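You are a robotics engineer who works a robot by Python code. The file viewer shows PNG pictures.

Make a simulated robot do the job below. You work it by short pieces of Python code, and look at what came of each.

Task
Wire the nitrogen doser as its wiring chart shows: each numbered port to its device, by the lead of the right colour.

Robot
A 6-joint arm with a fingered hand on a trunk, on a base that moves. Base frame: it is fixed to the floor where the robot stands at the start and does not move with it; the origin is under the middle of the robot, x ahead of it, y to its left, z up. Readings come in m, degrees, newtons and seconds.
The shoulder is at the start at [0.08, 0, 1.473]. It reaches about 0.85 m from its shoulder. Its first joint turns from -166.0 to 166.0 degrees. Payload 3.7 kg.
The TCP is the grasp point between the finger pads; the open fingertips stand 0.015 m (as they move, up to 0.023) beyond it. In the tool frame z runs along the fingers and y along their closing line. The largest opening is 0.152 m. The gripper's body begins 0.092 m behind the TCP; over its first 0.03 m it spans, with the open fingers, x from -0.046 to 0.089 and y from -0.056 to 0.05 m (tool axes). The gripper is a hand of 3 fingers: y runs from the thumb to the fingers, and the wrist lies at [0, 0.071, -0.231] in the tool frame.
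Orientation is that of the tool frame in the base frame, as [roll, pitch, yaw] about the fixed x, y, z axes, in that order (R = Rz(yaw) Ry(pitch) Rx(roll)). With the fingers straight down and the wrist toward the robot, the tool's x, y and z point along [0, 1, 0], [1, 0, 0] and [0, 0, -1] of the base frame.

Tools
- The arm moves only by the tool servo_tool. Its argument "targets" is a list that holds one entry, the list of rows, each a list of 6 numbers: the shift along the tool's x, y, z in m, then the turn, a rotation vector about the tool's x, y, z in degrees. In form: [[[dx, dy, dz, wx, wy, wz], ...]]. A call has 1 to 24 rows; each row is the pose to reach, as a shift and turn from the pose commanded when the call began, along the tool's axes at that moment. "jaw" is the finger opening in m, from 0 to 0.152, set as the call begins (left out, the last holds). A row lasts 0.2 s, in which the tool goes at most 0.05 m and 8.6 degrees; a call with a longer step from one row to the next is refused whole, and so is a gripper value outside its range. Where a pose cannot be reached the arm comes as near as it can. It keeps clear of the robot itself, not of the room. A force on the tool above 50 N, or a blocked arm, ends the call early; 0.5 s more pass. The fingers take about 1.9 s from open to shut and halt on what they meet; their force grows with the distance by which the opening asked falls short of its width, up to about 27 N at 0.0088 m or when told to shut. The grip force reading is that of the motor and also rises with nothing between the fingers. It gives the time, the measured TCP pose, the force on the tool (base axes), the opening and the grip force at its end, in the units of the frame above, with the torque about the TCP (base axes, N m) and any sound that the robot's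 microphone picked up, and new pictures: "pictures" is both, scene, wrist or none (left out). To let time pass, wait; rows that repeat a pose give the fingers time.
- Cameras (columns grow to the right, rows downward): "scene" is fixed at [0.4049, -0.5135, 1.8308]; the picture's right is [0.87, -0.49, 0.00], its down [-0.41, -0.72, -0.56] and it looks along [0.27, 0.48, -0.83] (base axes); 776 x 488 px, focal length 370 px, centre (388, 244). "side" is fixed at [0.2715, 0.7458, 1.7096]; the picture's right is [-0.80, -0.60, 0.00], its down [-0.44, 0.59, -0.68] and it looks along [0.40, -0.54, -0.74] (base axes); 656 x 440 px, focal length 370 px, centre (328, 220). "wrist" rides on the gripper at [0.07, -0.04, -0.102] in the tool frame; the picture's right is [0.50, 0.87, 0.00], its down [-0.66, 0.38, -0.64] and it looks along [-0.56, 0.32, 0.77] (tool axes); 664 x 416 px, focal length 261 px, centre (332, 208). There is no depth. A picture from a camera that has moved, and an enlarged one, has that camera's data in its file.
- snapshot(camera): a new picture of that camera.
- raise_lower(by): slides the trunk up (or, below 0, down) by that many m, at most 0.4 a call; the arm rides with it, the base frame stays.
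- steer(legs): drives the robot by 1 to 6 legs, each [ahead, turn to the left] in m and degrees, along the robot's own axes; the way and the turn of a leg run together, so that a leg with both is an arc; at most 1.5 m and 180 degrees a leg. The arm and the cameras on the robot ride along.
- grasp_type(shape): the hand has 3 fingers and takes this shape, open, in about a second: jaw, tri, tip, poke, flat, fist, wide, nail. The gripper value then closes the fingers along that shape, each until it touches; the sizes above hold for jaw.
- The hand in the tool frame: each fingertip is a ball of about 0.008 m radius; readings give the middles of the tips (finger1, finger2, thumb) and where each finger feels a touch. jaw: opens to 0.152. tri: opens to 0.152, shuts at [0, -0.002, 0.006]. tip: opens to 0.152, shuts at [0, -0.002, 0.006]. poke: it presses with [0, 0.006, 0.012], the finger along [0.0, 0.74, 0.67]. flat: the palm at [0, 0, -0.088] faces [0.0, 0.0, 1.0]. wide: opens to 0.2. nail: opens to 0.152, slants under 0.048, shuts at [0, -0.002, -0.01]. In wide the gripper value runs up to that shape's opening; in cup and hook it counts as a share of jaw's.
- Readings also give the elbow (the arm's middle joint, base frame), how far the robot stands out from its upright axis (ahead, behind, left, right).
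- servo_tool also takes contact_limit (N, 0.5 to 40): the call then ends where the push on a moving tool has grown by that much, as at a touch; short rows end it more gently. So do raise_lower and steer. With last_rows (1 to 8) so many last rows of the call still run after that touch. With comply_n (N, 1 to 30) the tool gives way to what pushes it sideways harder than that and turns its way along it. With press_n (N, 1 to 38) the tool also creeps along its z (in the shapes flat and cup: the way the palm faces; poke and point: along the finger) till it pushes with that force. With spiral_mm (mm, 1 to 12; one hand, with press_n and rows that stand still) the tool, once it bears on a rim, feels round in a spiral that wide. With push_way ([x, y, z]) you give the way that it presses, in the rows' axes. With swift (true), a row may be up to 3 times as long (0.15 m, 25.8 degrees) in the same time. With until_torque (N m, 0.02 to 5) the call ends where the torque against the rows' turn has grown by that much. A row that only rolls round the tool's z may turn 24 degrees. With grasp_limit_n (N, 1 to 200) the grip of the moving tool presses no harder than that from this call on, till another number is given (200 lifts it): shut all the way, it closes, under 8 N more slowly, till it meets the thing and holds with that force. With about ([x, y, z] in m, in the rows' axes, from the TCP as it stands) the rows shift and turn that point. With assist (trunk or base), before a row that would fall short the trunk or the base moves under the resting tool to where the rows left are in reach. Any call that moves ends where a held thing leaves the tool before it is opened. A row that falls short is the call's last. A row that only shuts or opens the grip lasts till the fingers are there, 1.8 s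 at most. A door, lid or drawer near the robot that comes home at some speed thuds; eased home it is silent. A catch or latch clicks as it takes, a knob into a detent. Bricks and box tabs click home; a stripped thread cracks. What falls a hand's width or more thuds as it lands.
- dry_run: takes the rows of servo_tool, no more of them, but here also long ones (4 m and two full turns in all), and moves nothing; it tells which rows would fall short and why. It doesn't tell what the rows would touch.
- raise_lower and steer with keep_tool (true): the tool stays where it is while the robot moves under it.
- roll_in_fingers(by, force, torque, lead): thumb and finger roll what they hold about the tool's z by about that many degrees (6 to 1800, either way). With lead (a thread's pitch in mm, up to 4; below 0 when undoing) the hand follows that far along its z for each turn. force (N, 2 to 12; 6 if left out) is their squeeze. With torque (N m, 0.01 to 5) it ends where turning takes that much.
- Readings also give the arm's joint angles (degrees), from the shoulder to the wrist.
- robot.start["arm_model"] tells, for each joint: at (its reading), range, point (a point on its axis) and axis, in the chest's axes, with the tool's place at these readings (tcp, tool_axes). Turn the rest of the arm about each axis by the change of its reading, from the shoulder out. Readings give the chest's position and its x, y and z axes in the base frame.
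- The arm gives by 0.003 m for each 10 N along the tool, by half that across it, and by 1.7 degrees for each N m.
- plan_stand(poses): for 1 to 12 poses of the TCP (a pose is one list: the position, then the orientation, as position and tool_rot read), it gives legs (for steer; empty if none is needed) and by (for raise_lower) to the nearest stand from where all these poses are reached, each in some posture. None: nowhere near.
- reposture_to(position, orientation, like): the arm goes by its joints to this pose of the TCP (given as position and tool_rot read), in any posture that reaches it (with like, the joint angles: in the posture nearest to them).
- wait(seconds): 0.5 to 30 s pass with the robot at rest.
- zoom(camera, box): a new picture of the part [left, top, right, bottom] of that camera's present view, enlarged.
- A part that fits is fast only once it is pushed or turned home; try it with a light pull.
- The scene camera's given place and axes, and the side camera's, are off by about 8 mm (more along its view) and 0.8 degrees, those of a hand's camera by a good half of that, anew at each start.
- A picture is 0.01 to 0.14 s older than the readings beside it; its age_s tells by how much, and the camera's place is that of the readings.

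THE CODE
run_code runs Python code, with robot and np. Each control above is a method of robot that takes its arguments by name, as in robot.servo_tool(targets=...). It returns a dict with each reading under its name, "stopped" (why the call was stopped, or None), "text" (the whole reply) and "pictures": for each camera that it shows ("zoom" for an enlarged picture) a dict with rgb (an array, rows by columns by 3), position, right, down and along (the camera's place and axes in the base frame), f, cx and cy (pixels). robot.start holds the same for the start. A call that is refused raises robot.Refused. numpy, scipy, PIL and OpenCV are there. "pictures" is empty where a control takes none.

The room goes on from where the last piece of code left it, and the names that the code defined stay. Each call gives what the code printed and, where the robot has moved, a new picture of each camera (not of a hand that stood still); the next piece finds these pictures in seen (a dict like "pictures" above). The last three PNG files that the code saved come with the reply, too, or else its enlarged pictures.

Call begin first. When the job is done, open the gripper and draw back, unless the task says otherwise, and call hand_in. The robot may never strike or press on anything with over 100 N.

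Request:
begin()

```text
The code runs in /workdir/runs/start0.
t: 0.0
position: [0.425, 0.223, 0.8992]
tool_rot: [-179.9, 0.0, 90.0]
contact_force: [-0.1, -0.9, -0.4]
moment: [0.0, 0.03, 0.0]
gripper_width: 0.152
gripper_force: 0.1
shape: jaw
fingertips: [[0.0737, 0.0424, 0.0062], [-0.0729, 0.0422, 0.0062], [0.0001, -0.0843, 0.0059]]
joint angles: [-28.2, 34.1, 0.0, 46.0, 19.6, -115.2, 31.0]
elbow: [0.2726, 0.1023, 1.2103]
trunk travel left (down, up): [-0.834, 0.006]
robot x, y, heading: [-0.0023, 0.0, 0.0]
stands out: [0.557, 0.268, 0.319, 0.304]
chest position: [-0.0019, 0.0004, 1.4739]
chest axes: [[1.0, 0.0, 0.0], [0.0, 1.0, -0.0001], [0.0, 0.0001, 1.0]]
at 0 s; pictures: scene, wrist, side
```

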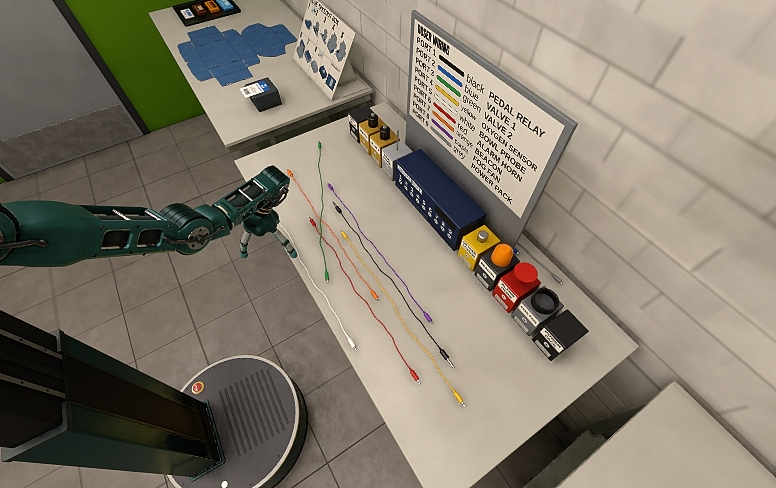

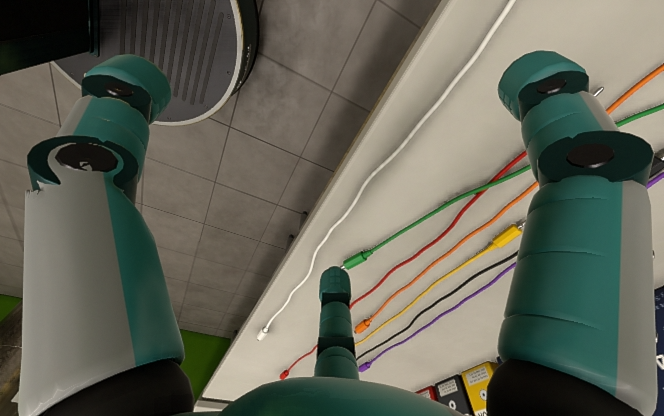

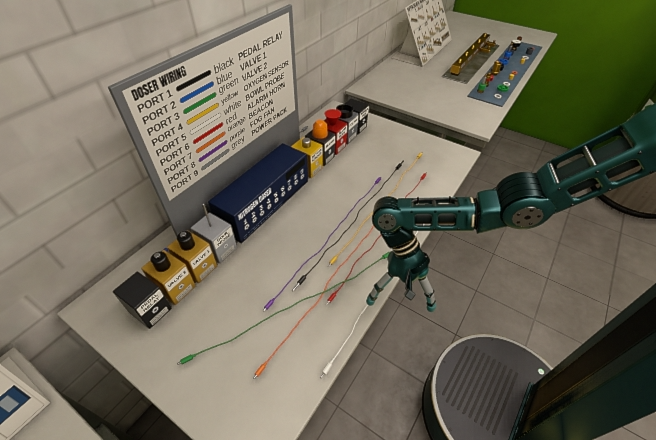

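```python
import time
print(robot.start.keys())
print(robot.start['arm_model'])
from PIL import Image
def save(p,name):
    Image.fromarray(p['rgb'] if isinstance(p,dict) else p).save(name)
r=robot.zoom(camera='side', box=[100,0,310,210]); save(r['pictures']['zoom'],'z1.png'); print(r['text']); print(r['pictures']['zoom']['rgb'].shape)
r=robot.zoom(camera='scene', box=[390,0,590,240]); save(r['pictures']['zoom'],'z2.png')
r=robot.zoom(camera='scene', box=[440,210,600,370]); save(r['pictures']['zoom'],'z3.png')
```

```text
dict_keys(['stopped', 'text', 't', 'position', 'tool_rot', 'contact_force', 'moment', 'gripper_width', 'gripper_force', 'shape', 'fingertips', 'joint angles', 'elbow', 'trunk travel left (down, up)', 'robot x, y, heading', 'stands out', 'chest position', 'chest axes', 'pictures', 'arm_model'])
{'at': [-28.22, 34.06, 0.0, 45.98, 19.62, -115.17, 30.97], 'range': [[-164.0, 164.0], [-66.0, 124.0], [0.0, 0.0], [2.0, 147.0], [-164.0, 164.0], [-115.0, 55.0], [-172.0, 172.0]], 'point': [[0.08, -0.0001, 0.0983], [0.08, -0.0001, 0.0001], [0.1305, 0.027, -0.0848], [0.274, 0.104, -0.263], [0.3413, 0.1401, -0.3121], [0.4958, 0.223, -0.3429], [0.4508, 0.223, -0.3965]], 'axis': [[0.0, 0.0001, -1.0], [0.4728, -0.8812, -0.0001], [0.0, 0.0, 0.0], [0.4728, -0.8812, -0.0001], [0.8679, 0.4657, -0.173], [0.3942, -0.8575, -0.3307], [-0.6427, 0.0001, -0.7661]], 'slides': [False, False, False, False, False, False, False], 'tcp': [0.4251, 0.223, -0.5734], 'tool_axes': [[0.0001, 1.0, 0.0], [1.0, -0.0001, 0.0001], [0.0001, 0.0, -1.0]]}
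2.10 times; it has an f, cx and cy of its own
(440, 656, 3)
at 0 s; pictures: z1.png, z2.png, z3.png
```

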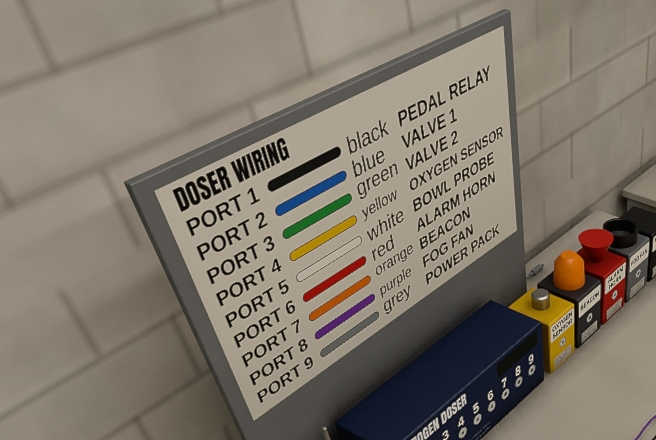

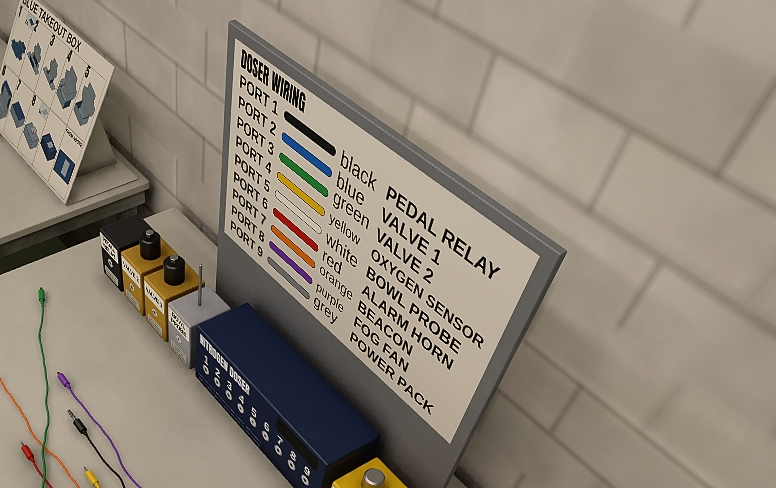

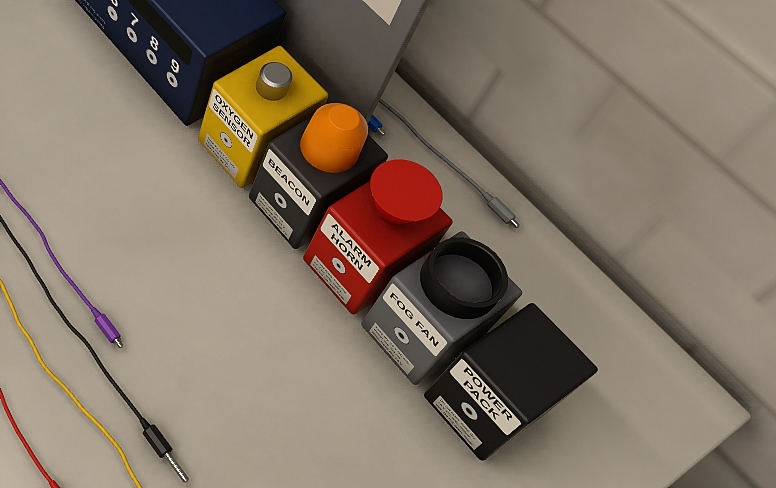

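```python
r=robot.zoom(camera='scene', box=[495,225,585,300]); save(r['pictures']['zoom'],'z1.png')
r=robot.zoom(camera='side', box=[100,170,260,340]); save(r['pictures']['zoom'],'z2.png')
r=robot.zoom(camera='side', box=[200,80,380,250]); save(r['pictures']['zoom'],'z3.png')
```

```text
at 0 s; pictures: z1.png, z2.png, z3.png
```

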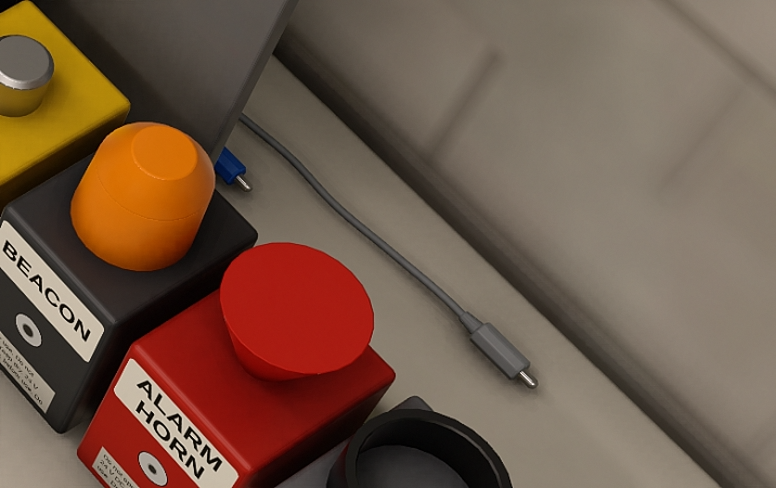

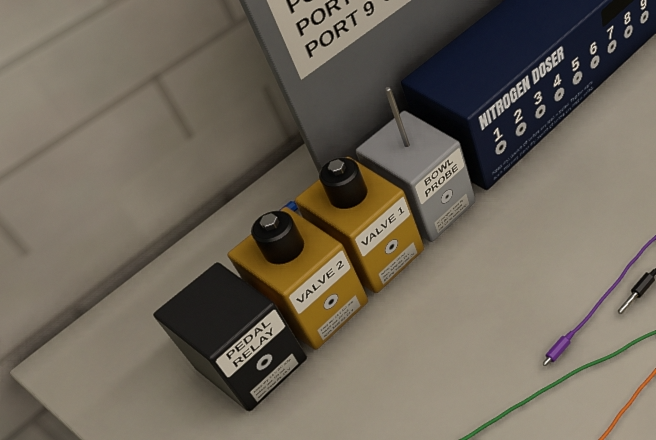

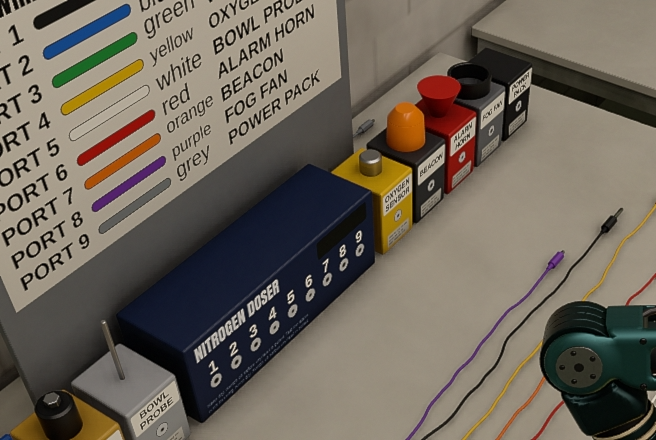

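```python
r=robot.zoom(camera='scene', box=[260,130,420,300]); save(r['pictures']['zoom'],'z1.png')
r=robot.zoom(camera='scene', box=[320,270,500,420]); save(r['pictures']['zoom'],'z2.png')
r=robot.zoom(camera='side', box=[165,240,375,390]); save(r['pictures']['zoom'],'z3.png')
```

```text
at 0 s; pictures: z1.png, z2.png, z3.png
```

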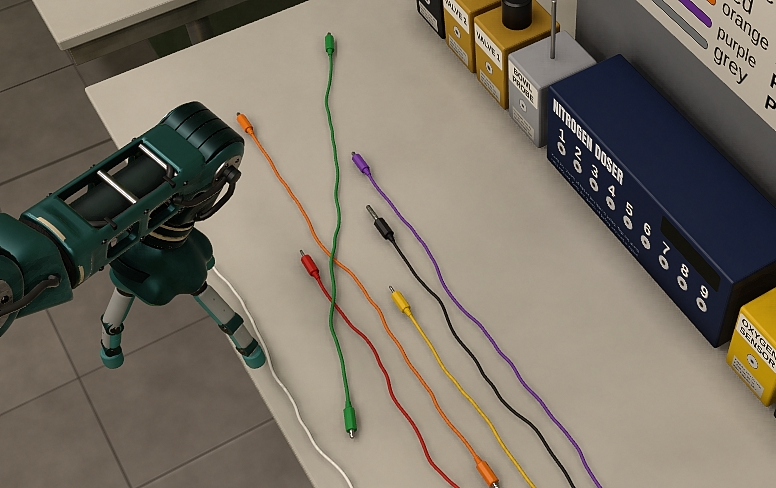

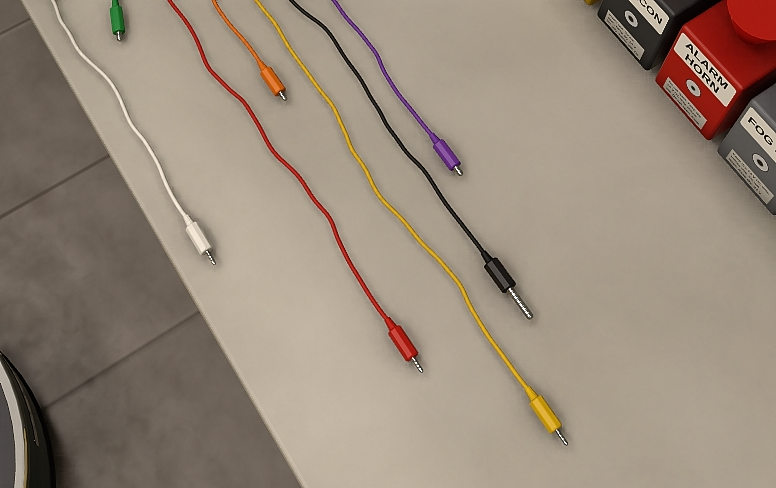

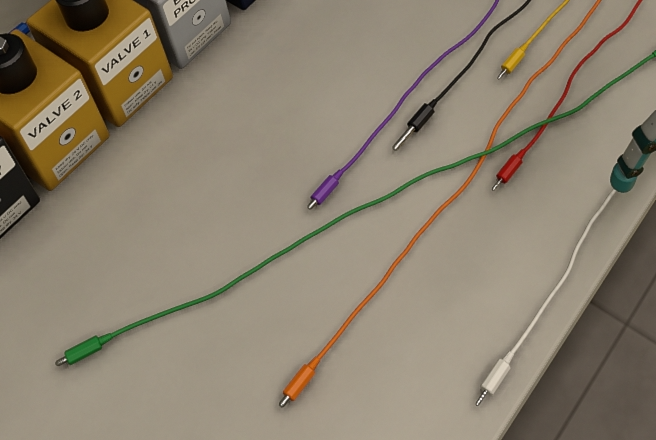

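```python
import cv2
from scipy.spatial.transform import Rotation as Rot
np.set_printoptions(precision=4,suppress=True,linewidth=160)
def ray(p,u,v):
    d=np.array(p['along'])+np.array(p['right'])*(u-p['cx'])/p['f']+np.array(p['down'])*(v-p['cy'])/p['f']
    return np.array(p['position'],float), d/np.linalg.norm(d)
def proj(p,X):
    d=np.array(X,float)-np.array(p['position'])
    z=d@np.array(p['along'])
    return np.stack([p['cx']+p['f']*(d@np.array(p['right']))/z, p['cy']+p['f']*(d@np.array(p['down']))/z],-1)
def tri(*obs):
    A=np.zeros((3,3));b=np.zeros(3);rs=[]
    for p,u,v in obs:
        o,d=ray(p,u,v);M=np.eye(3)-np.outer(d,d);A+=M;b+=M@o;rs.append((o,M))
    X=np.linalg.solve(A,b)
    return X,[round(float(np.linalg.norm(M@(X-o))),4) for o,M in rs]
def onz(p,u,v,z):
    o,d=ray(p,u,v);return o+d*(z-o[2])/d[2]
def zoom(cam,box,name=None):
    p=robot.zoom(camera=cam,box=[int(b) for b in box])['pictures']['zoom']
    if name: save(p,name)
    return p
S0=robot.start['pictures']
for k,p in S0.items(): print(k,{a:b for a,b in p.items() if a!='rgb'})
za=zoom('side',[215,175,320,245],'z1.png')
zb=zoom('scene',[370,150,490,255],'z2.png')
zc=zoom('side',[125,220,245,330],'z3.png')
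print({a:b for a,b in za.items() if a!='rgb'})
```

```text
scene {'position': array([ 0.4049, -0.5135,  1.8308]), 'right': array([ 0.87  , -0.4931,  0.    ]), 'down': array([-0.4096, -0.7226, -0.5569]), 'along': array([ 0.2746,  0.4845, -0.8306]), 'f': 370.3, 'cx': 388.0, 'cy': 244.0, 'age_s': 0.116}
wrist {'position': array([0.3855, 0.2937, 1.0024]), 'right': array([0.8664, 0.4994, 0.0001]), 'down': array([ 0.3824, -0.6635,  0.6432]), 'along': array([ 0.3212, -0.5572, -0.7657]), 'f': 261.3, 'cx': 332.0, 'cy': 208.0, 'age_s': 0.104}
side {'position': array([0.2715, 0.7458, 1.7096]), 'right': array([-0.803 , -0.5959,  0.    ]), 'down': array([-0.4393,  0.5919, -0.6758]), 'along': array([ 0.4028, -0.5427, -0.7371]), 'f': 370.2, 'cx': 328.0, 'cy': 220.0, 'age_s': 0.122}
{'position': array([0.2715, 0.7458, 1.7096]), 'right': array([-0.803 , -0.5959,  0.    ]), 'down': array([-0.4393,  0.5919, -0.6758]), 'along': array([ 0.4028, -0.5427, -0.7371]), 'f': 2313.0, 'cx': 706.0, 'cy': 282.5, 'age_s': 0.122}
at 0 s; pictures: z1.png, z2.png, z3.png
```

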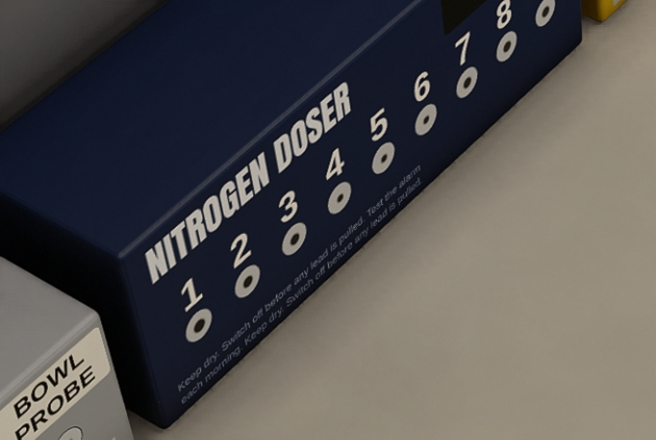

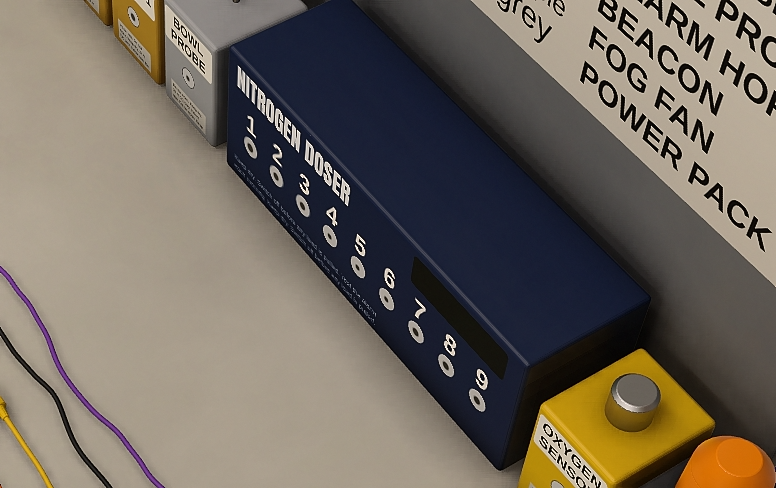

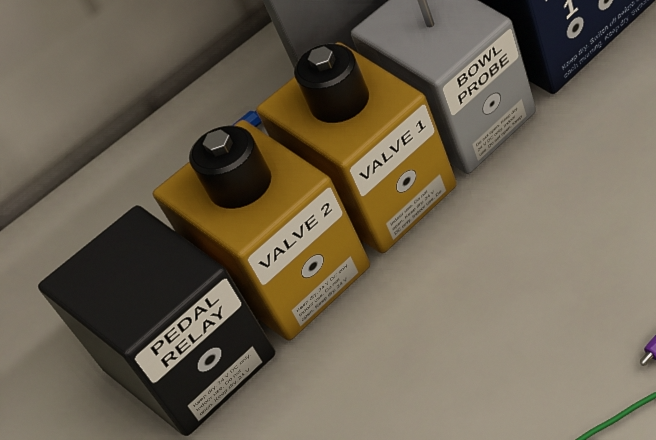

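```python
pa=[(199,325),(247,281),(294,238),(339,197),(383,157),(426,119),(467,82),(507,46),(545,10)]
pb=[(250,147),(276,176),(303,205),(330,236),(358,267),(386,299),(416,332),(446,366),(477,400)]
for i,(a,b) in enumerate(zip(pa,pb)):
    print(i+1,*tri((za,*a),(zb,*b)))
print('doser corner BL',tri((za,165,429),(zb,228,171)))
print('doser corner TL',tri((za,121,256),(zb,230,47)))
print('doser corner BR',tri((za,582,42),(zb,502,470)))
sc,sd=S0['scene'],S0['side']
for n,a,b in [('green1',(320,145),(186,359)),('green2',(327,276),(386,256)),('or1',(290,174),(260,371)),('pur1',(331,187),(270,302)),('pur2',(428,317),(378,181)),('blk1',(338,208),(300,280)),('blk2',(444,354),(399,166)),('yel1',(345,235),(335,259)),('yel2',(459,397),(419,157)),('red1',(312,223),(333,296)),('red2',(414,374),(423,177)),('wh2',(352,343),(0,0)),('tablecorner',(638,346),(369,104))]:
    print(n,tri((sc,*a),(sd,*b)))
zd=zoom('scene',[335,95,415,185],'z1.png')
ze=zoom('side',[295,90,385,180],'z2.png')
zf=zoom('scene',[450,220,590,365],'z3.png')
```

```text
1 [0.9167 0.2837 0.8435] [0.0115, 0.0115]
2 [0.9189 0.2478 0.8431] [0.0115, 0.0115]
3 [0.9209 0.2118 0.8433] [0.0111, 0.0111]
4 [0.9228 0.1758 0.8427] [0.0112, 0.0112]
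5 [0.9247 0.1398 0.8428] [0.0109, 0.0109]
6 [0.926  0.104  0.8427] [0.0107, 0.0107]
7 [0.9282 0.0678 0.8422] [0.0104, 0.0104]
8 [0.9299 0.0318 0.8421] [0.0103, 0.0103]
9 [ 0.9318 -0.004   0.8427] [0.0103, 0.0103]
doser corner BL (array([0.9184, 0.3151, 0.7887]), [0.0145, 0.0145])
doser corner TL (array([0.9162, 0.317 , 0.922 ]), [0.0117, 0.0117])
doser corner BR (array([ 0.9366, -0.0388,  0.7926]), [0.0088, 0.0088])
green1 (array([0.7586, 0.6597, 0.7979]), [0.0135, 0.0135])
green2 (array([0.5287, 0.0842, 0.7916]), [0.0104, 0.0104])
or1 (array([0.5933, 0.5705, 0.7911]), [0.014, 0.014])
pur1 (array([0.6989, 0.4201, 0.8024]), [0.0126, 0.0126])
pur2 (array([ 0.7301, -0.1936,  0.7956]), [0.0081, 0.0081])
blk1 (array([0.6786, 0.3153, 0.8019]), [0.0125, 0.0125])
blk2 (array([ 0.7075, -0.31  ,  0.8012]), [0.0083, 0.0083])
yel1 (array([0.6452, 0.1941, 0.8018]), [0.009, 0.009])
yel2 (array([ 0.6792, -0.4226,  0.7884]), [0.0067, 0.0067])
red1 (array([0.5716, 0.2996, 0.7998]), [0.0128, 0.0128])
red2 (array([ 0.6068, -0.3141,  0.7956]), [0.0082, 0.0082])
wh2 (array([0.6179, 0.1504, 1.4124]), [0.5174, 0.5174])
tablecorner (array([ 1.0607, -0.5608,  0.8771]), [0.056, 0.056])
at 0 s; pictures: z1.png, z2.png, z3.png
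```

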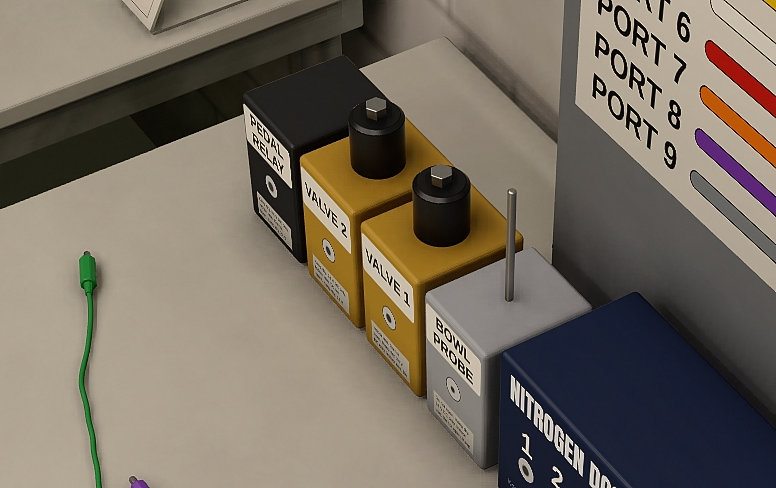

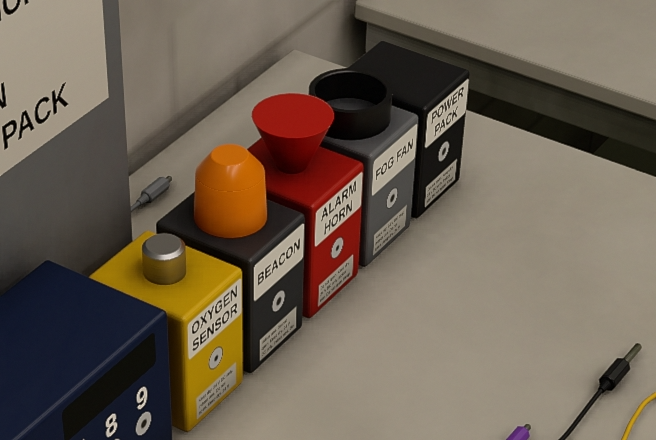

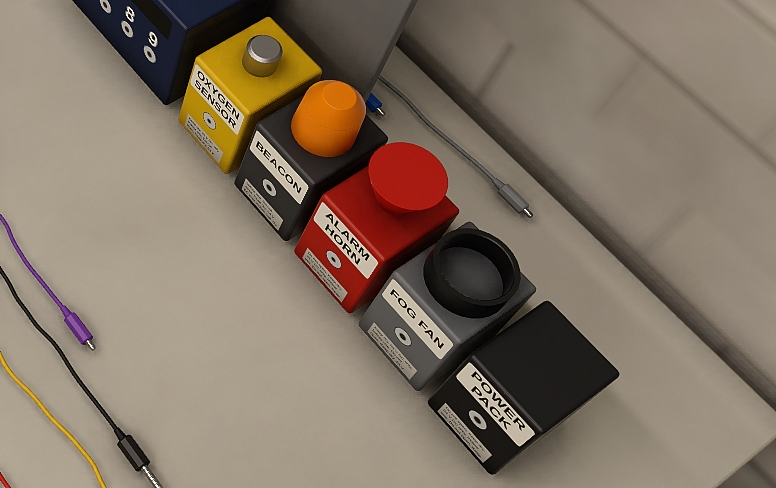

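```python
AM=robot.start['arm_model']
q0=np.array(AM['at']);QR=np.array(AM['range']);JP=np.array(AM['point']);JA=np.array(AM['axis'])
T0=np.eye(4);T0[:3,:3]=Rot.from_matrix(np.array(AM['tool_axes']).T).as_matrix();T0[:3,3]=AM['tcp']
IDX=[0,1,3,4,5,6]
def fk(q,allj=False):
    T=np.eye(4);pts=[]
    for i in IDX:
        a=JA[i]/np.linalg.norm(JA[i]);R=Rot.from_rotvec(a*np.radians(q[i]-q0[i])).as_matrix()
        pts.append(T[:3,:3]@JP[i]+T[:3,3])
        E=np.eye(4);E[:3,:3]=R;E[:3,3]=JP[i]-R@JP[i];T=T@E
    return (T@T0,pts) if allj else T@T0
last=robot.start
def Rm(r): return Rot.from_euler('xyz',r['tool_rot'],degrees=True).as_matrix()
def upd(r):
    global last
    last=r;return r
def brief(r=None):
    r=r or last
    print('t',r['t'],'p',np.array(r['position']),'rot',r['tool_rot'],'F',r['contact_force'],'M',r['moment'],'w',r['gripper_width'],'gf',r['gripper_force'],'q',r['joint angles'],'stop',r['stopped'])
still=[[[0,0,0,0,0,0]]]
for sh in ['jaw','tri','tip','nail']:
    r=upd(robot.grasp_type(shape=sh));print(sh,r['fingertips'],r['gripper_width'])
    for w in [0.06,0.03,0.02,0.012,0.0]:
        r=upd(robot.servo_tool(targets=[[[0]*6]*3],jaw=w));print('  ',w,r['fingertips'],r['gripper_width'],r['gripper_force'],r['t'])
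print(r['text'])
```

```text
jaw [[0.0737, 0.0424, 0.0062], [-0.0729, 0.0422, 0.0062], [0.0001, -0.0843, 0.0059]] 0.152
   0.06 [[0.0329, 0.0185, 0.0064], [-0.0328, 0.0195, 0.0058], [-0.0001, -0.0382, 0.0063]] 0.0601 0.1 3.5
   0.03 [[0.0196, 0.0124, 0.0069], [-0.0201, 0.0123, 0.0072], [0.0, -0.0236, 0.0057]] 0.0283 0.0 5.0
   0.02 [[0.0148, 0.0096, 0.006], [-0.0143, 0.0094, 0.0063], [-0.0001, -0.0182, 0.0063]] 0.0198 0.0 6.0
   0.012 [[0.0114, 0.0068, 0.006], [-0.0122, 0.0072, 0.0062], [-0.0004, -0.0146, 0.0059]] 0.0128 0.0 7.2
   0.0 [[0.0062, 0.0026, 0.0045], [-0.0058, 0.0028, 0.005], [-0.0001, -0.0056, 0.0063]] 0.0002 26.5 8.8
tri [[0.0645, 0.0384, 0.0093], [-0.0654, 0.0378, 0.0097], [0.0, -0.0781, 0.0094]] 0.1407
   0.06 [[0.0329, 0.0188, 0.0074], [-0.0322, 0.0184, 0.0068], [0.0002, -0.0378, 0.0075]] 0.0576 0.1 12.3
   0.03 [[0.0204, 0.0109, 0.006], [-0.0194, 0.0099, 0.0059], [0.0004, -0.023, 0.0055]] 0.0299 0.0 13.9
   0.02 [[0.0144, 0.009, 0.0061], [-0.0144, 0.0096, 0.0065], [-0.0004, -0.0173, 0.0059]] 0.021 0.1 15.2
   0.012 [[0.0106, 0.0061, 0.0049], [-0.0103, 0.006, 0.0048], [0.0001, -0.013, 0.0058]] 0.0111 0.1 16.4
   0.0 [[0.0051, 0.0029, 0.0064], [-0.0055, 0.0043, 0.0064], [-0.0003, -0.0059, 0.0057]] 0.0 27.0 17.4
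tip [[0.065, 0.0374, 0.0095], [-0.0651, 0.0366, 0.0096], [0.0001, -0.0783, 0.0091]] 0.1409
   0.06 [[0.033, 0.0192, 0.0058], [-0.033, 0.0193, 0.006], [0.0, -0.038, 0.006]] 0.0606 0.0 21.5
   0.03 [[0.0191, 0.0108, 0.006], [-0.0193, 0.0105, 0.0061], [0.0002, -0.0231, 0.0059]] 0.0303 0.1 22.9
   0.02 [[0.0155, 0.0088, 0.0061], [-0.0165, 0.0098, 0.0064], [-0.0007, -0.0175, 0.0068]] 0.0186 0.1 24.3
   0.012 [[0.01, 0.0061, 0.0038], [-0.0093, 0.0058, 0.0044], [0.0006, -0.0123, 0.0049]] 0.0126 0.1 25.5
   0.0 [[0.0044, 0.0031, 0.0058], [-0.0046, 0.0024, 0.0064], [0.0, -0.0058, 0.0065]] 0.0 27.6 26.7
nail [[0.0694, 0.0396, 0.008], [-0.0691, 0.0407, 0.0083], [0.0, -0.0772, 0.0093]] 0.1427
   0.06 [[0.0328, 0.0188, -0.0017], [-0.0336, 0.0189, -0.0021], [0.0002, -0.0371, -0.0018]] 0.0608 0.0 30.1
   0.03 [[0.0198, 0.0105, -0.0105], [-0.0199, 0.0106, -0.0099], [-0.0006, -0.0237, -0.0099]] 0.0303 0.0 31.7
   0.02 [[0.0152, 0.0088, -0.0103], [-0.0154, 0.0077, -0.0097], [-0.0003, -0.0183, -0.0107]] 0.0193 0.0 32.9
   0.012 [[0.0107, 0.0064, -0.0112], [-0.0106, 0.0076, -0.0106], [-0.0003, -0.012, -0.01]] 0.0118 0.1 34.0
   0.0 [[0.0057, 0.0035, -0.0108], [-0.0059, 0.0026, -0.0103], [0.0003, -0.0055, -0.0106]] 0.0003 27.2 35.2
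t: 35.2
position: [0.4251, 0.223, 0.8992]
tool_rot: [-179.9, 0.0, 90.0]
contact_force: [-0.2, -0.3, -0.1]
mean force: [-0.11, -0.12, 0.14]
moment: [0.02, 0.01, -0.02]
gripper_width: 0.0003
gripper_force: 27.2
shape: nail
fingertips: [[0.0057, 0.0035, -0.0108], [-0.0059, 0.0026, -0.0103], [0.0003, -0.0055, -0.0106]]
joint angles: [-28.2, 34.1, 0.0, 46.0, 19.6, -115.2, 31.0]
elbow: [0.2726, 0.1023, 1.2103]
joints allow a turn about the tool's z of: [140.0, 0.0]
trunk travel left (down, up): [-0.834, 0.006]
robot x, y, heading: [-0.0023, 0.0, 0.0]
stands out: [0.557, 0.268, 0.319, 0.304]
chest position: [-0.0018, 0.0004, 1.4739]
chest axes: [[1.0, 0.0, 0.0], [0.0, 1.0, -0.0001], [0.0, 0.0001, 1.0]]
at 35 s; pictures: scene, wrist, side
```

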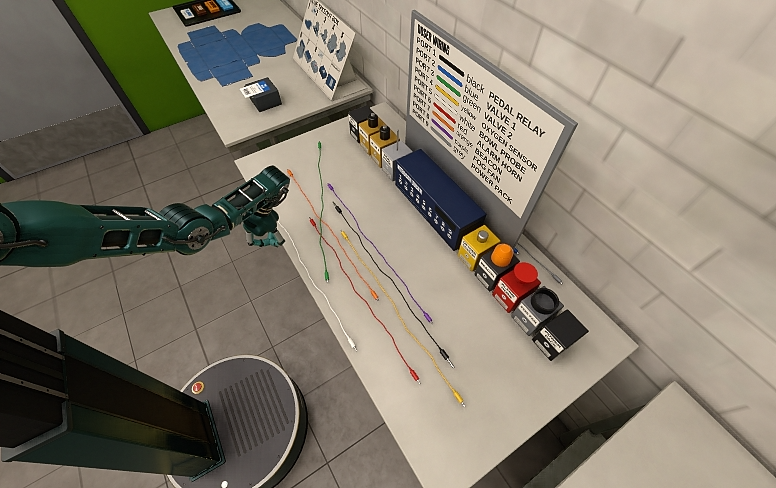

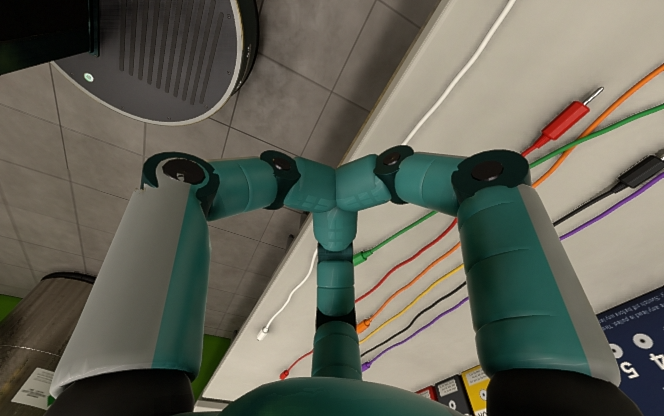

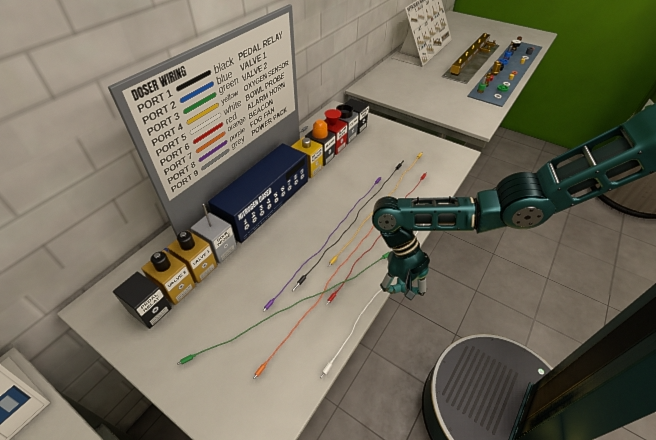

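```python
def tile(ims,cols=2,w=None):
    ims=[i['rgb'] if isinstance(i,dict) else i for i in ims]
    H=max(i.shape[0] for i in ims);W=max(i.shape[1] for i in ims)
    rows=(len(ims)+cols-1)//cols
    o=np.zeros((H*rows,W*cols,3),np.uint8)
    for k,i in enumerate(ims): o[(k//cols)*H:(k//cols)*H+i.shape[0],(k%cols)*W:(k%cols)*W+i.shape[1]]=i
    return o
def snap(cam='wrist'):
    return robot.snapshot(camera=cam)['pictures'][cam]
for sh in ['jaw','tip']:
    r=upd(robot.grasp_type(shape=sh))
    r=upd(robot.servo_tool(targets=[[[0]*6]*3],jaw=0.013));print(r['fingertips'],r['gripper_width'])
    a=zoom('scene',[215,185,315,265]);b=zoom('side',[360,240,460,315]);c=snap()
    save(tile([a,b,c]),sh+'.png')
```

```text
[[0.013, 0.0074, 0.0059], [-0.0139, 0.007, 0.0062], [-0.0002, -0.0144, 0.0061]] 0.0121
[[0.0086, 0.0045, 0.0052], [-0.0094, 0.0055, 0.0039], [-0.0003, -0.013, 0.0041]] 0.0146
at 44 s; pictures: scene, wrist, side, jaw.png, tip.png
```

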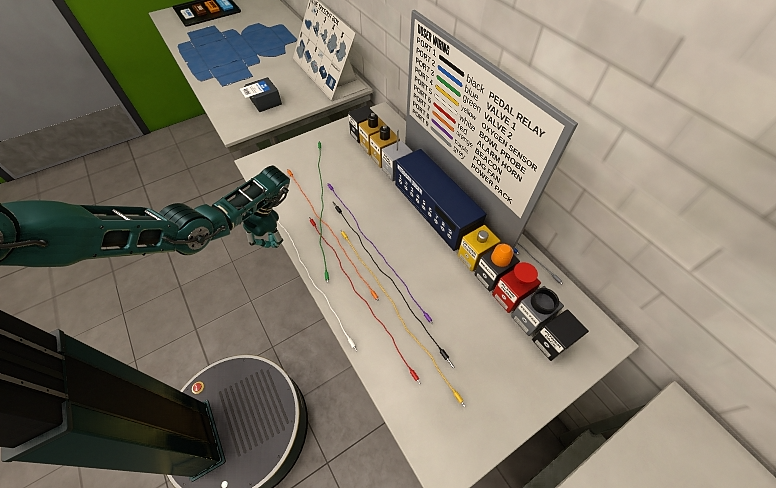

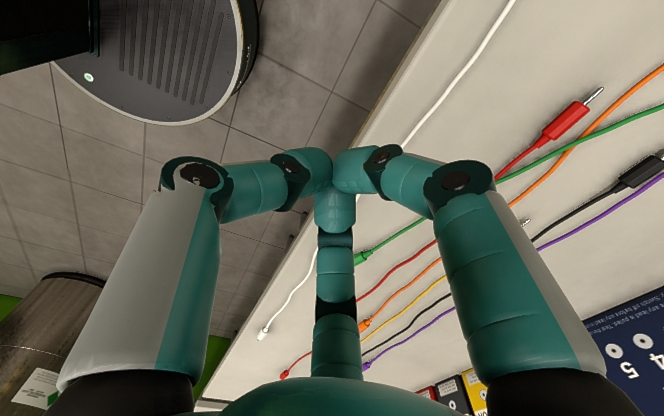

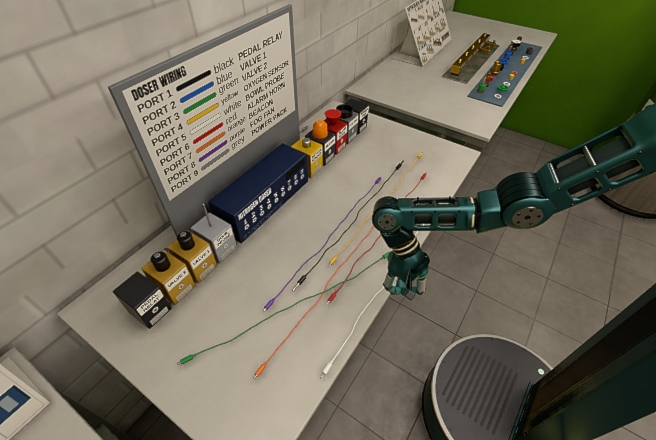

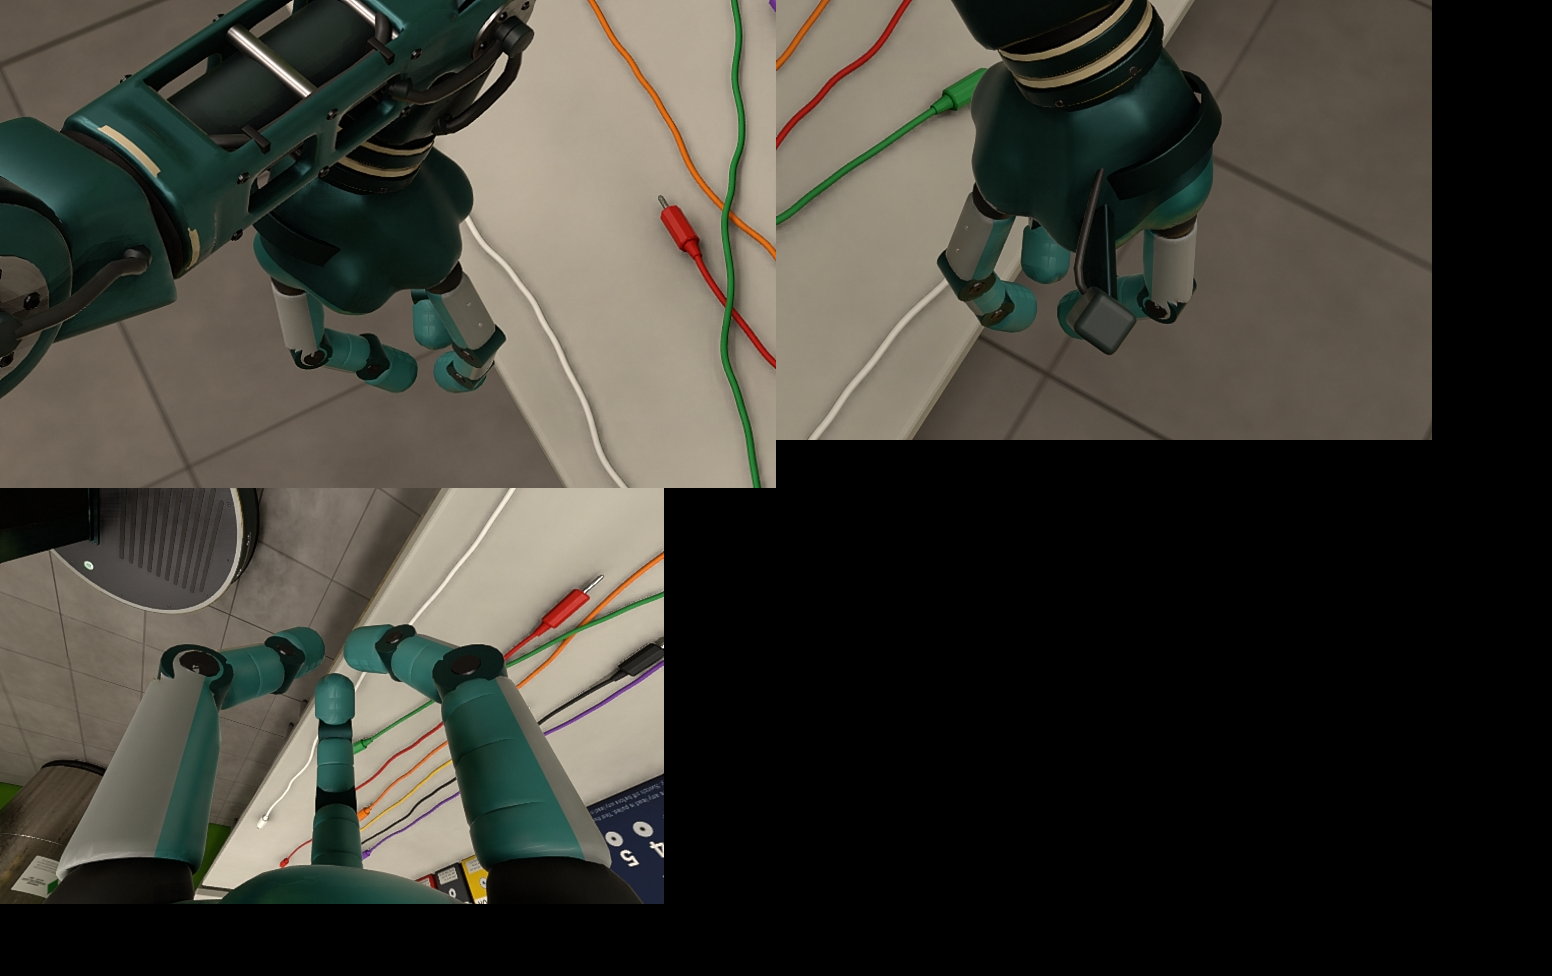

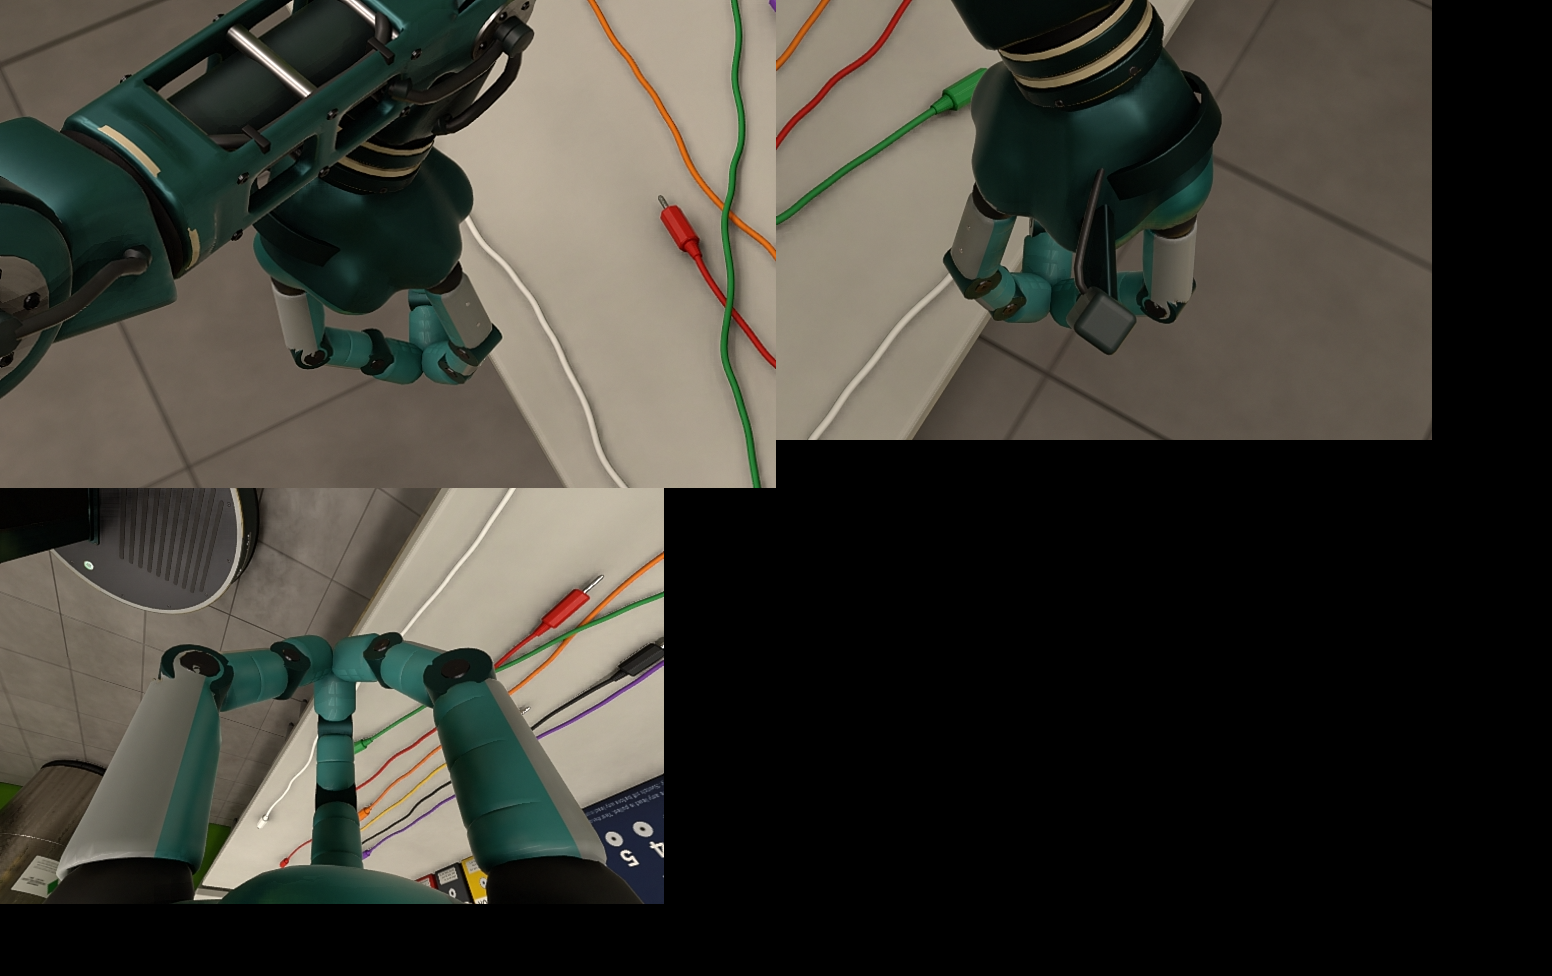

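```python
for n,uv in [('FL',(234,160)),('BR',(638,346)),('front',(420,487)),('BL',(381,102))]:
    print(n,onz(sc,*uv,0.79))
for n,uv in [('FL',(58,315)),('BL',(290,439)),('FR',(480,150))]:
    print('side',n,onz(sd,*uv,0.79))
r=upd(robot.grasp_type(shape='jaw'))
r=upd(robot.servo_tool(targets=[[[0]*6]*3],jaw=0.013));print(r['fingertips'],r['gripper_width'])
w=snap();R=Rm(r);p=np.array(r['position'])
def ray_tool(w,u,v,r):
    o,d=ray(w,u,v);R=Rm(r);return R.T@(o-np.array(r['position'])),R.T@d
for n,uv in [('knuckle',(197,175)),('dip',(283,168)),('tip',(307,160)),('prox',(125,385))]:
    o,d=ray_tool(w,*uv,r)
    for xx in (0,0.009): print('thumb',n,xx,o+d*(xx-o[0])/d[0])
a=zoom('wrist',[130,100,400,270],'z1.png')
b=zoom('wrist',[490,60,664,220],'z2.png')
c=zoom('wrist',[0,0,332,208],'z3.png')
```

```text
FL [0.4133 0.7478 0.79  ]
BR [ 1.1973 -0.5637  0.79  ]
front [ 0.4754 -0.5416  0.79  ]
BL [1.1053 0.7868 0.79  ]
side FL [1.156 0.79  0.79 ]
side BL [0.4538 0.6395 0.79  ]
side FR [ 0.5072 -0.6114  0.79  ]
[[0.0121, 0.007, 0.0059], [-0.0126, 0.0063, 0.0065], [0.001, -0.0157, 0.0063]] 0.013
thumb knuckle 0 [ 0.     -0.0566 -0.0211]
thumb knuckle 0.009 [ 0.009  -0.0544 -0.0315]
thumb dip 0 [ 0.     -0.0267  0.0082]
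thumb dip 0.009 [ 0.009  -0.0283 -0.0059]
thumb tip 0 [ 0.     -0.0149  0.0264]
thumb tip 0.009 [ 0.009  -0.0181  0.0099]
thumb prox 0 [ 0.     -0.0451 -0.0865]
thumb prox 0.009 [ 0.009  -0.0444 -0.0886]
at 48 s; pictures: scene, wrist, side, z1.png, z2.png, z3.png
```

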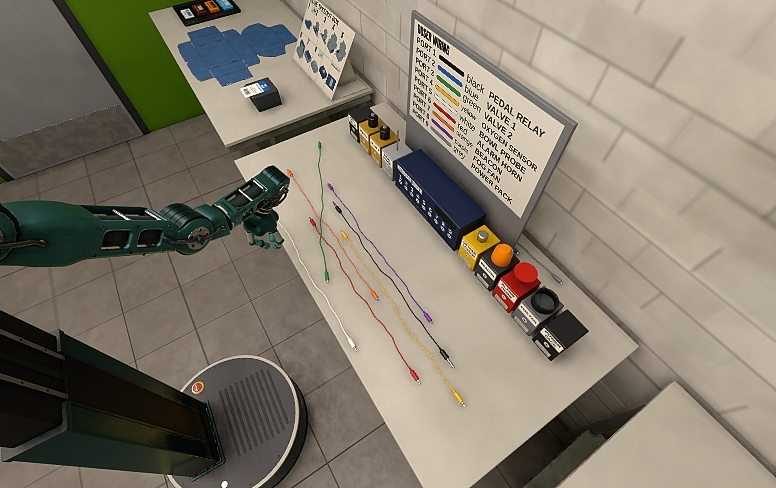

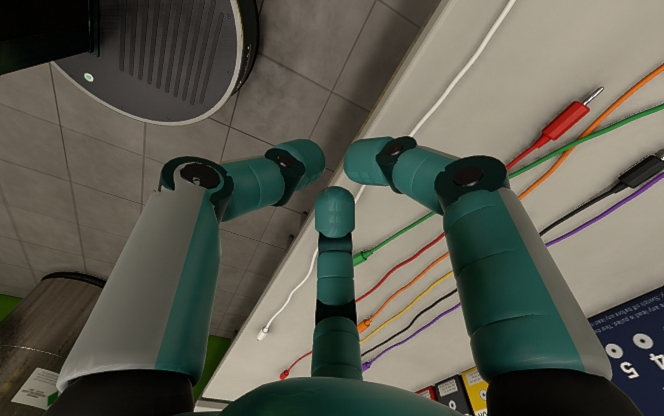

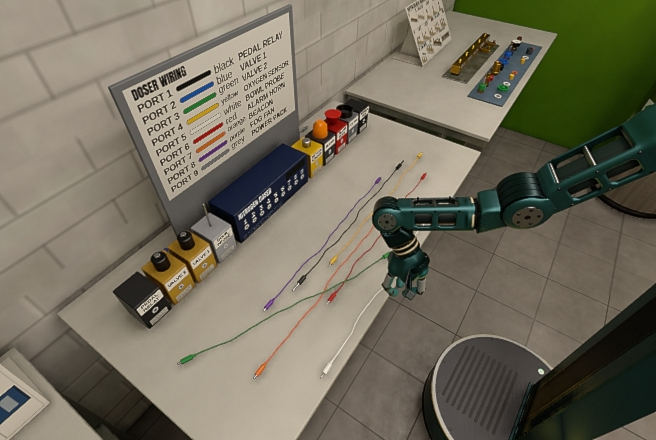

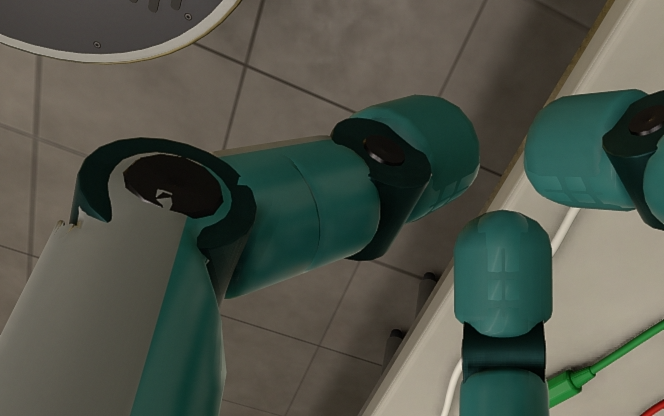

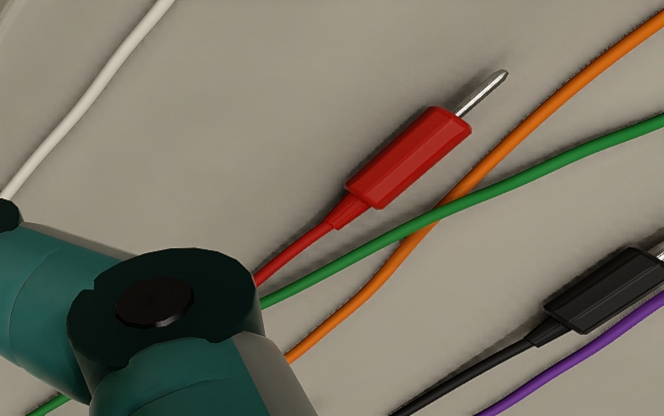

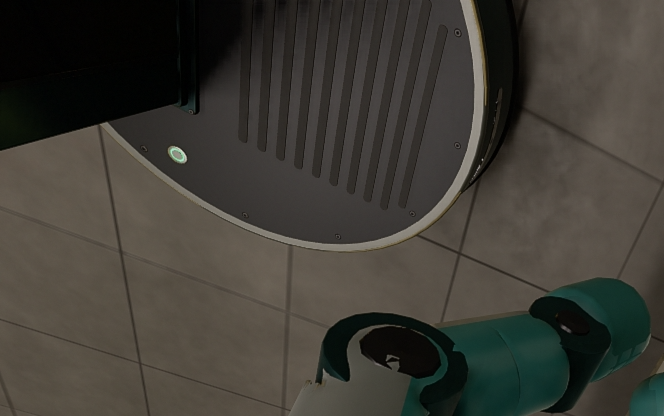

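```python
from scipy.optimize import least_squares
def P(r=None): return np.array((r or last)['position'],float)
def RR(r=None): return Rm(r or last)
def chestT(r=None):
    r=r or last;T=np.eye(4);T[:3,:3]=np.array(r['chest axes']).T;T[:3,3]=r['chest position'];return T
def Tof(p,R):
    T=np.eye(4);T[:3,:3]=R;T[:3,3]=p;return T
def ik(p,R,seed=None,C=None):
    C=chestT() if C is None else C
    Tt=np.linalg.inv(C)@Tof(p,R)
    seed=np.array(last['joint angles'] if seed is None else seed,float)
    def f(x):
        q=np.zeros(7);q[IDX]=x;T=fk(q)
        return np.r_[(T[:3,3]-Tt[:3,3]),0.2*Rot.from_matrix(T[:3,:3]@Tt[:3,:3].T).as_rotvec()]
    x0=np.clip(seed[IDX],QR[IDX,0]+1e-3,QR[IDX,1]-1e-3)
    s=least_squares(f,x0,bounds=(QR[IDX,0],QR[IDX,1]),x_scale=100.,xtol=1e-6,ftol=1e-8)
    q=np.zeros(7);q[IDX]=s.x
    return q,float(np.linalg.norm(s.fun))
def rows_to(p,R,v=0.03,wv=7.0,p0=None,R0=None,nmin=1):
    p0=P() if p0 is None else p0;R0=RR() if R0 is None else R0
    d=R0.T@(np.array(p)-p0);rv=Rot.from_matrix(R0.T@R).as_rotvec(degrees=True)
    n=max(nmin,int(np.ceil(np.linalg.norm(d)/v)),int(np.ceil(np.linalg.norm(rv)/wv)))
    return [list(map(float,np.r_[d,rv]*(k+1)/n)) for k in range(n)]
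def goto(p,R=None,v=0.03,wv=7.0,check=True,**kw):
    R=RR() if R is None else R
    rows=rows_to(p,R,v,wv)
    if check and (len(rows)>2):
        t=robot.dry_run(targets=[rows_to(p,R,1,400,nmin=min(24,len(rows)))])['text']
        if not dry_ok(t): print('DRY:',t);raise RuntimeError('unreachable')
    while True:
        rows=rows_to(p,R,v,wv)
        r=upd(robot.servo_tool(targets=[rows[:24]],**kw))
        if r['stopped'] or len(rows)<=24: break
    if r['stopped']: print('STOPPED',r['stopped'])
    return r
def Rz(a): return Rot.from_euler('z',a,degrees=True).as_matrix()
def Ry(a): return Rot.from_euler('y',a,degrees=True).as_matrix()
def Rx(a): return Rot.from_euler('x',a,degrees=True).as_matrix()
RD=np.array([[0,1,0],[1,0,0],[0,0,-1.]]).T   # fingers down, y ahead
print(fk(last['joint angles'])[:3,3]+last['chest position'])
d=robot.dry_run(targets=[rows_to(P()+[0.0,0,0.08],RR())]);print(d)
d=robot.dry_run(targets=[rows_to(P()+[0.3,0,0.08],RR())]);print(d)
d=robot.dry_run(targets=[rows_to(P()+[-0.05,0,0.0],Rz(-90)@RR())]);print(d)
```

```text
[0.4238 0.2233 0.9009]
{'stopped': None, 'text': 'would fall short: row 1, 2, 3 (row 1: joint 5 at its end (1 is at the shoulder); short by 0.027 m and 0.0 degrees; no clear posture reaches the last pose from here; it does with the base 0.45 m ahead and 0.0 to the left; with assist the robot looks for a place from which the rows are in reach)\nfingertips at the last pose, as now bent (base frame): [[0.432, 0.235, 0.974], [0.432, 0.21, 0.974], [0.41, 0.223, 0.974]]', 'would fall short': 'row 1, 2, 3 (row 1: joint 5 at its end (1 is at the shoulder); short by 0.027 m and 0.0 degrees; no clear posture reaches the last pose from here; it does with the base 0.45 m ahead and 0.0 to the left; with assist the robot looks for a place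 from which the rows are in reach)', 'fingertips at the last pose, as now bent (base frame)': [[0.432, 0.235, 0.974], [0.432, 0.21, 0.974], [0.41, 0.223, 0.974]], 'pictures': {}}
{'stopped': None, 'text': 'would fall short: row 2, 3, 4, 5, 6, 7, 8, 9, 10, 11 (row 2: the arm is stretched; short by 0.013 m and 0.0 degrees; no clear posture reaches the last pose from here; with assist the robot looks for a place from which the rows are in reach)\nfingertips at the last pose, as now bent (base frame): [[0.732, 0.235, 0.974], [0.732, 0.21, 0.974], [0.71, 0.223, 0.974]]', 'would fall short': 'row 2, 3, 4, 5, 6, 7, 8, 9, 10, 11 (row 2: the arm is stretched; short by 0.013 m and 0.0 degrees; no clear posture reaches the last pose from here; with assist the robot looks for a place from which the rows are in reach)', 'fingertips at the last pose, as now bent (base frame)': [[0.732, 0.235, 0.974], [0.732, 0.21, 0.974], [0.71, 0.223, 0.974]], 'pictures': {}}
{'stopped': None, 'text': 'every row is in reach\nfingertips at the last pose, as now bent (base frame): [[0.387, 0.216, 0.894], [0.362, 0.216, 0.894], [0.375, 0.238, 0.894]]', 'every row is in reach': '', 'fingertips at the last pose, as now bent (base frame)': [[0.387, 0.216, 0.894], [0.362, 0.216, 0.894], [0.375, 0.238, 0.894]], 'pictures': {}}
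at 48 s; pictures: scene, wrist, side
```

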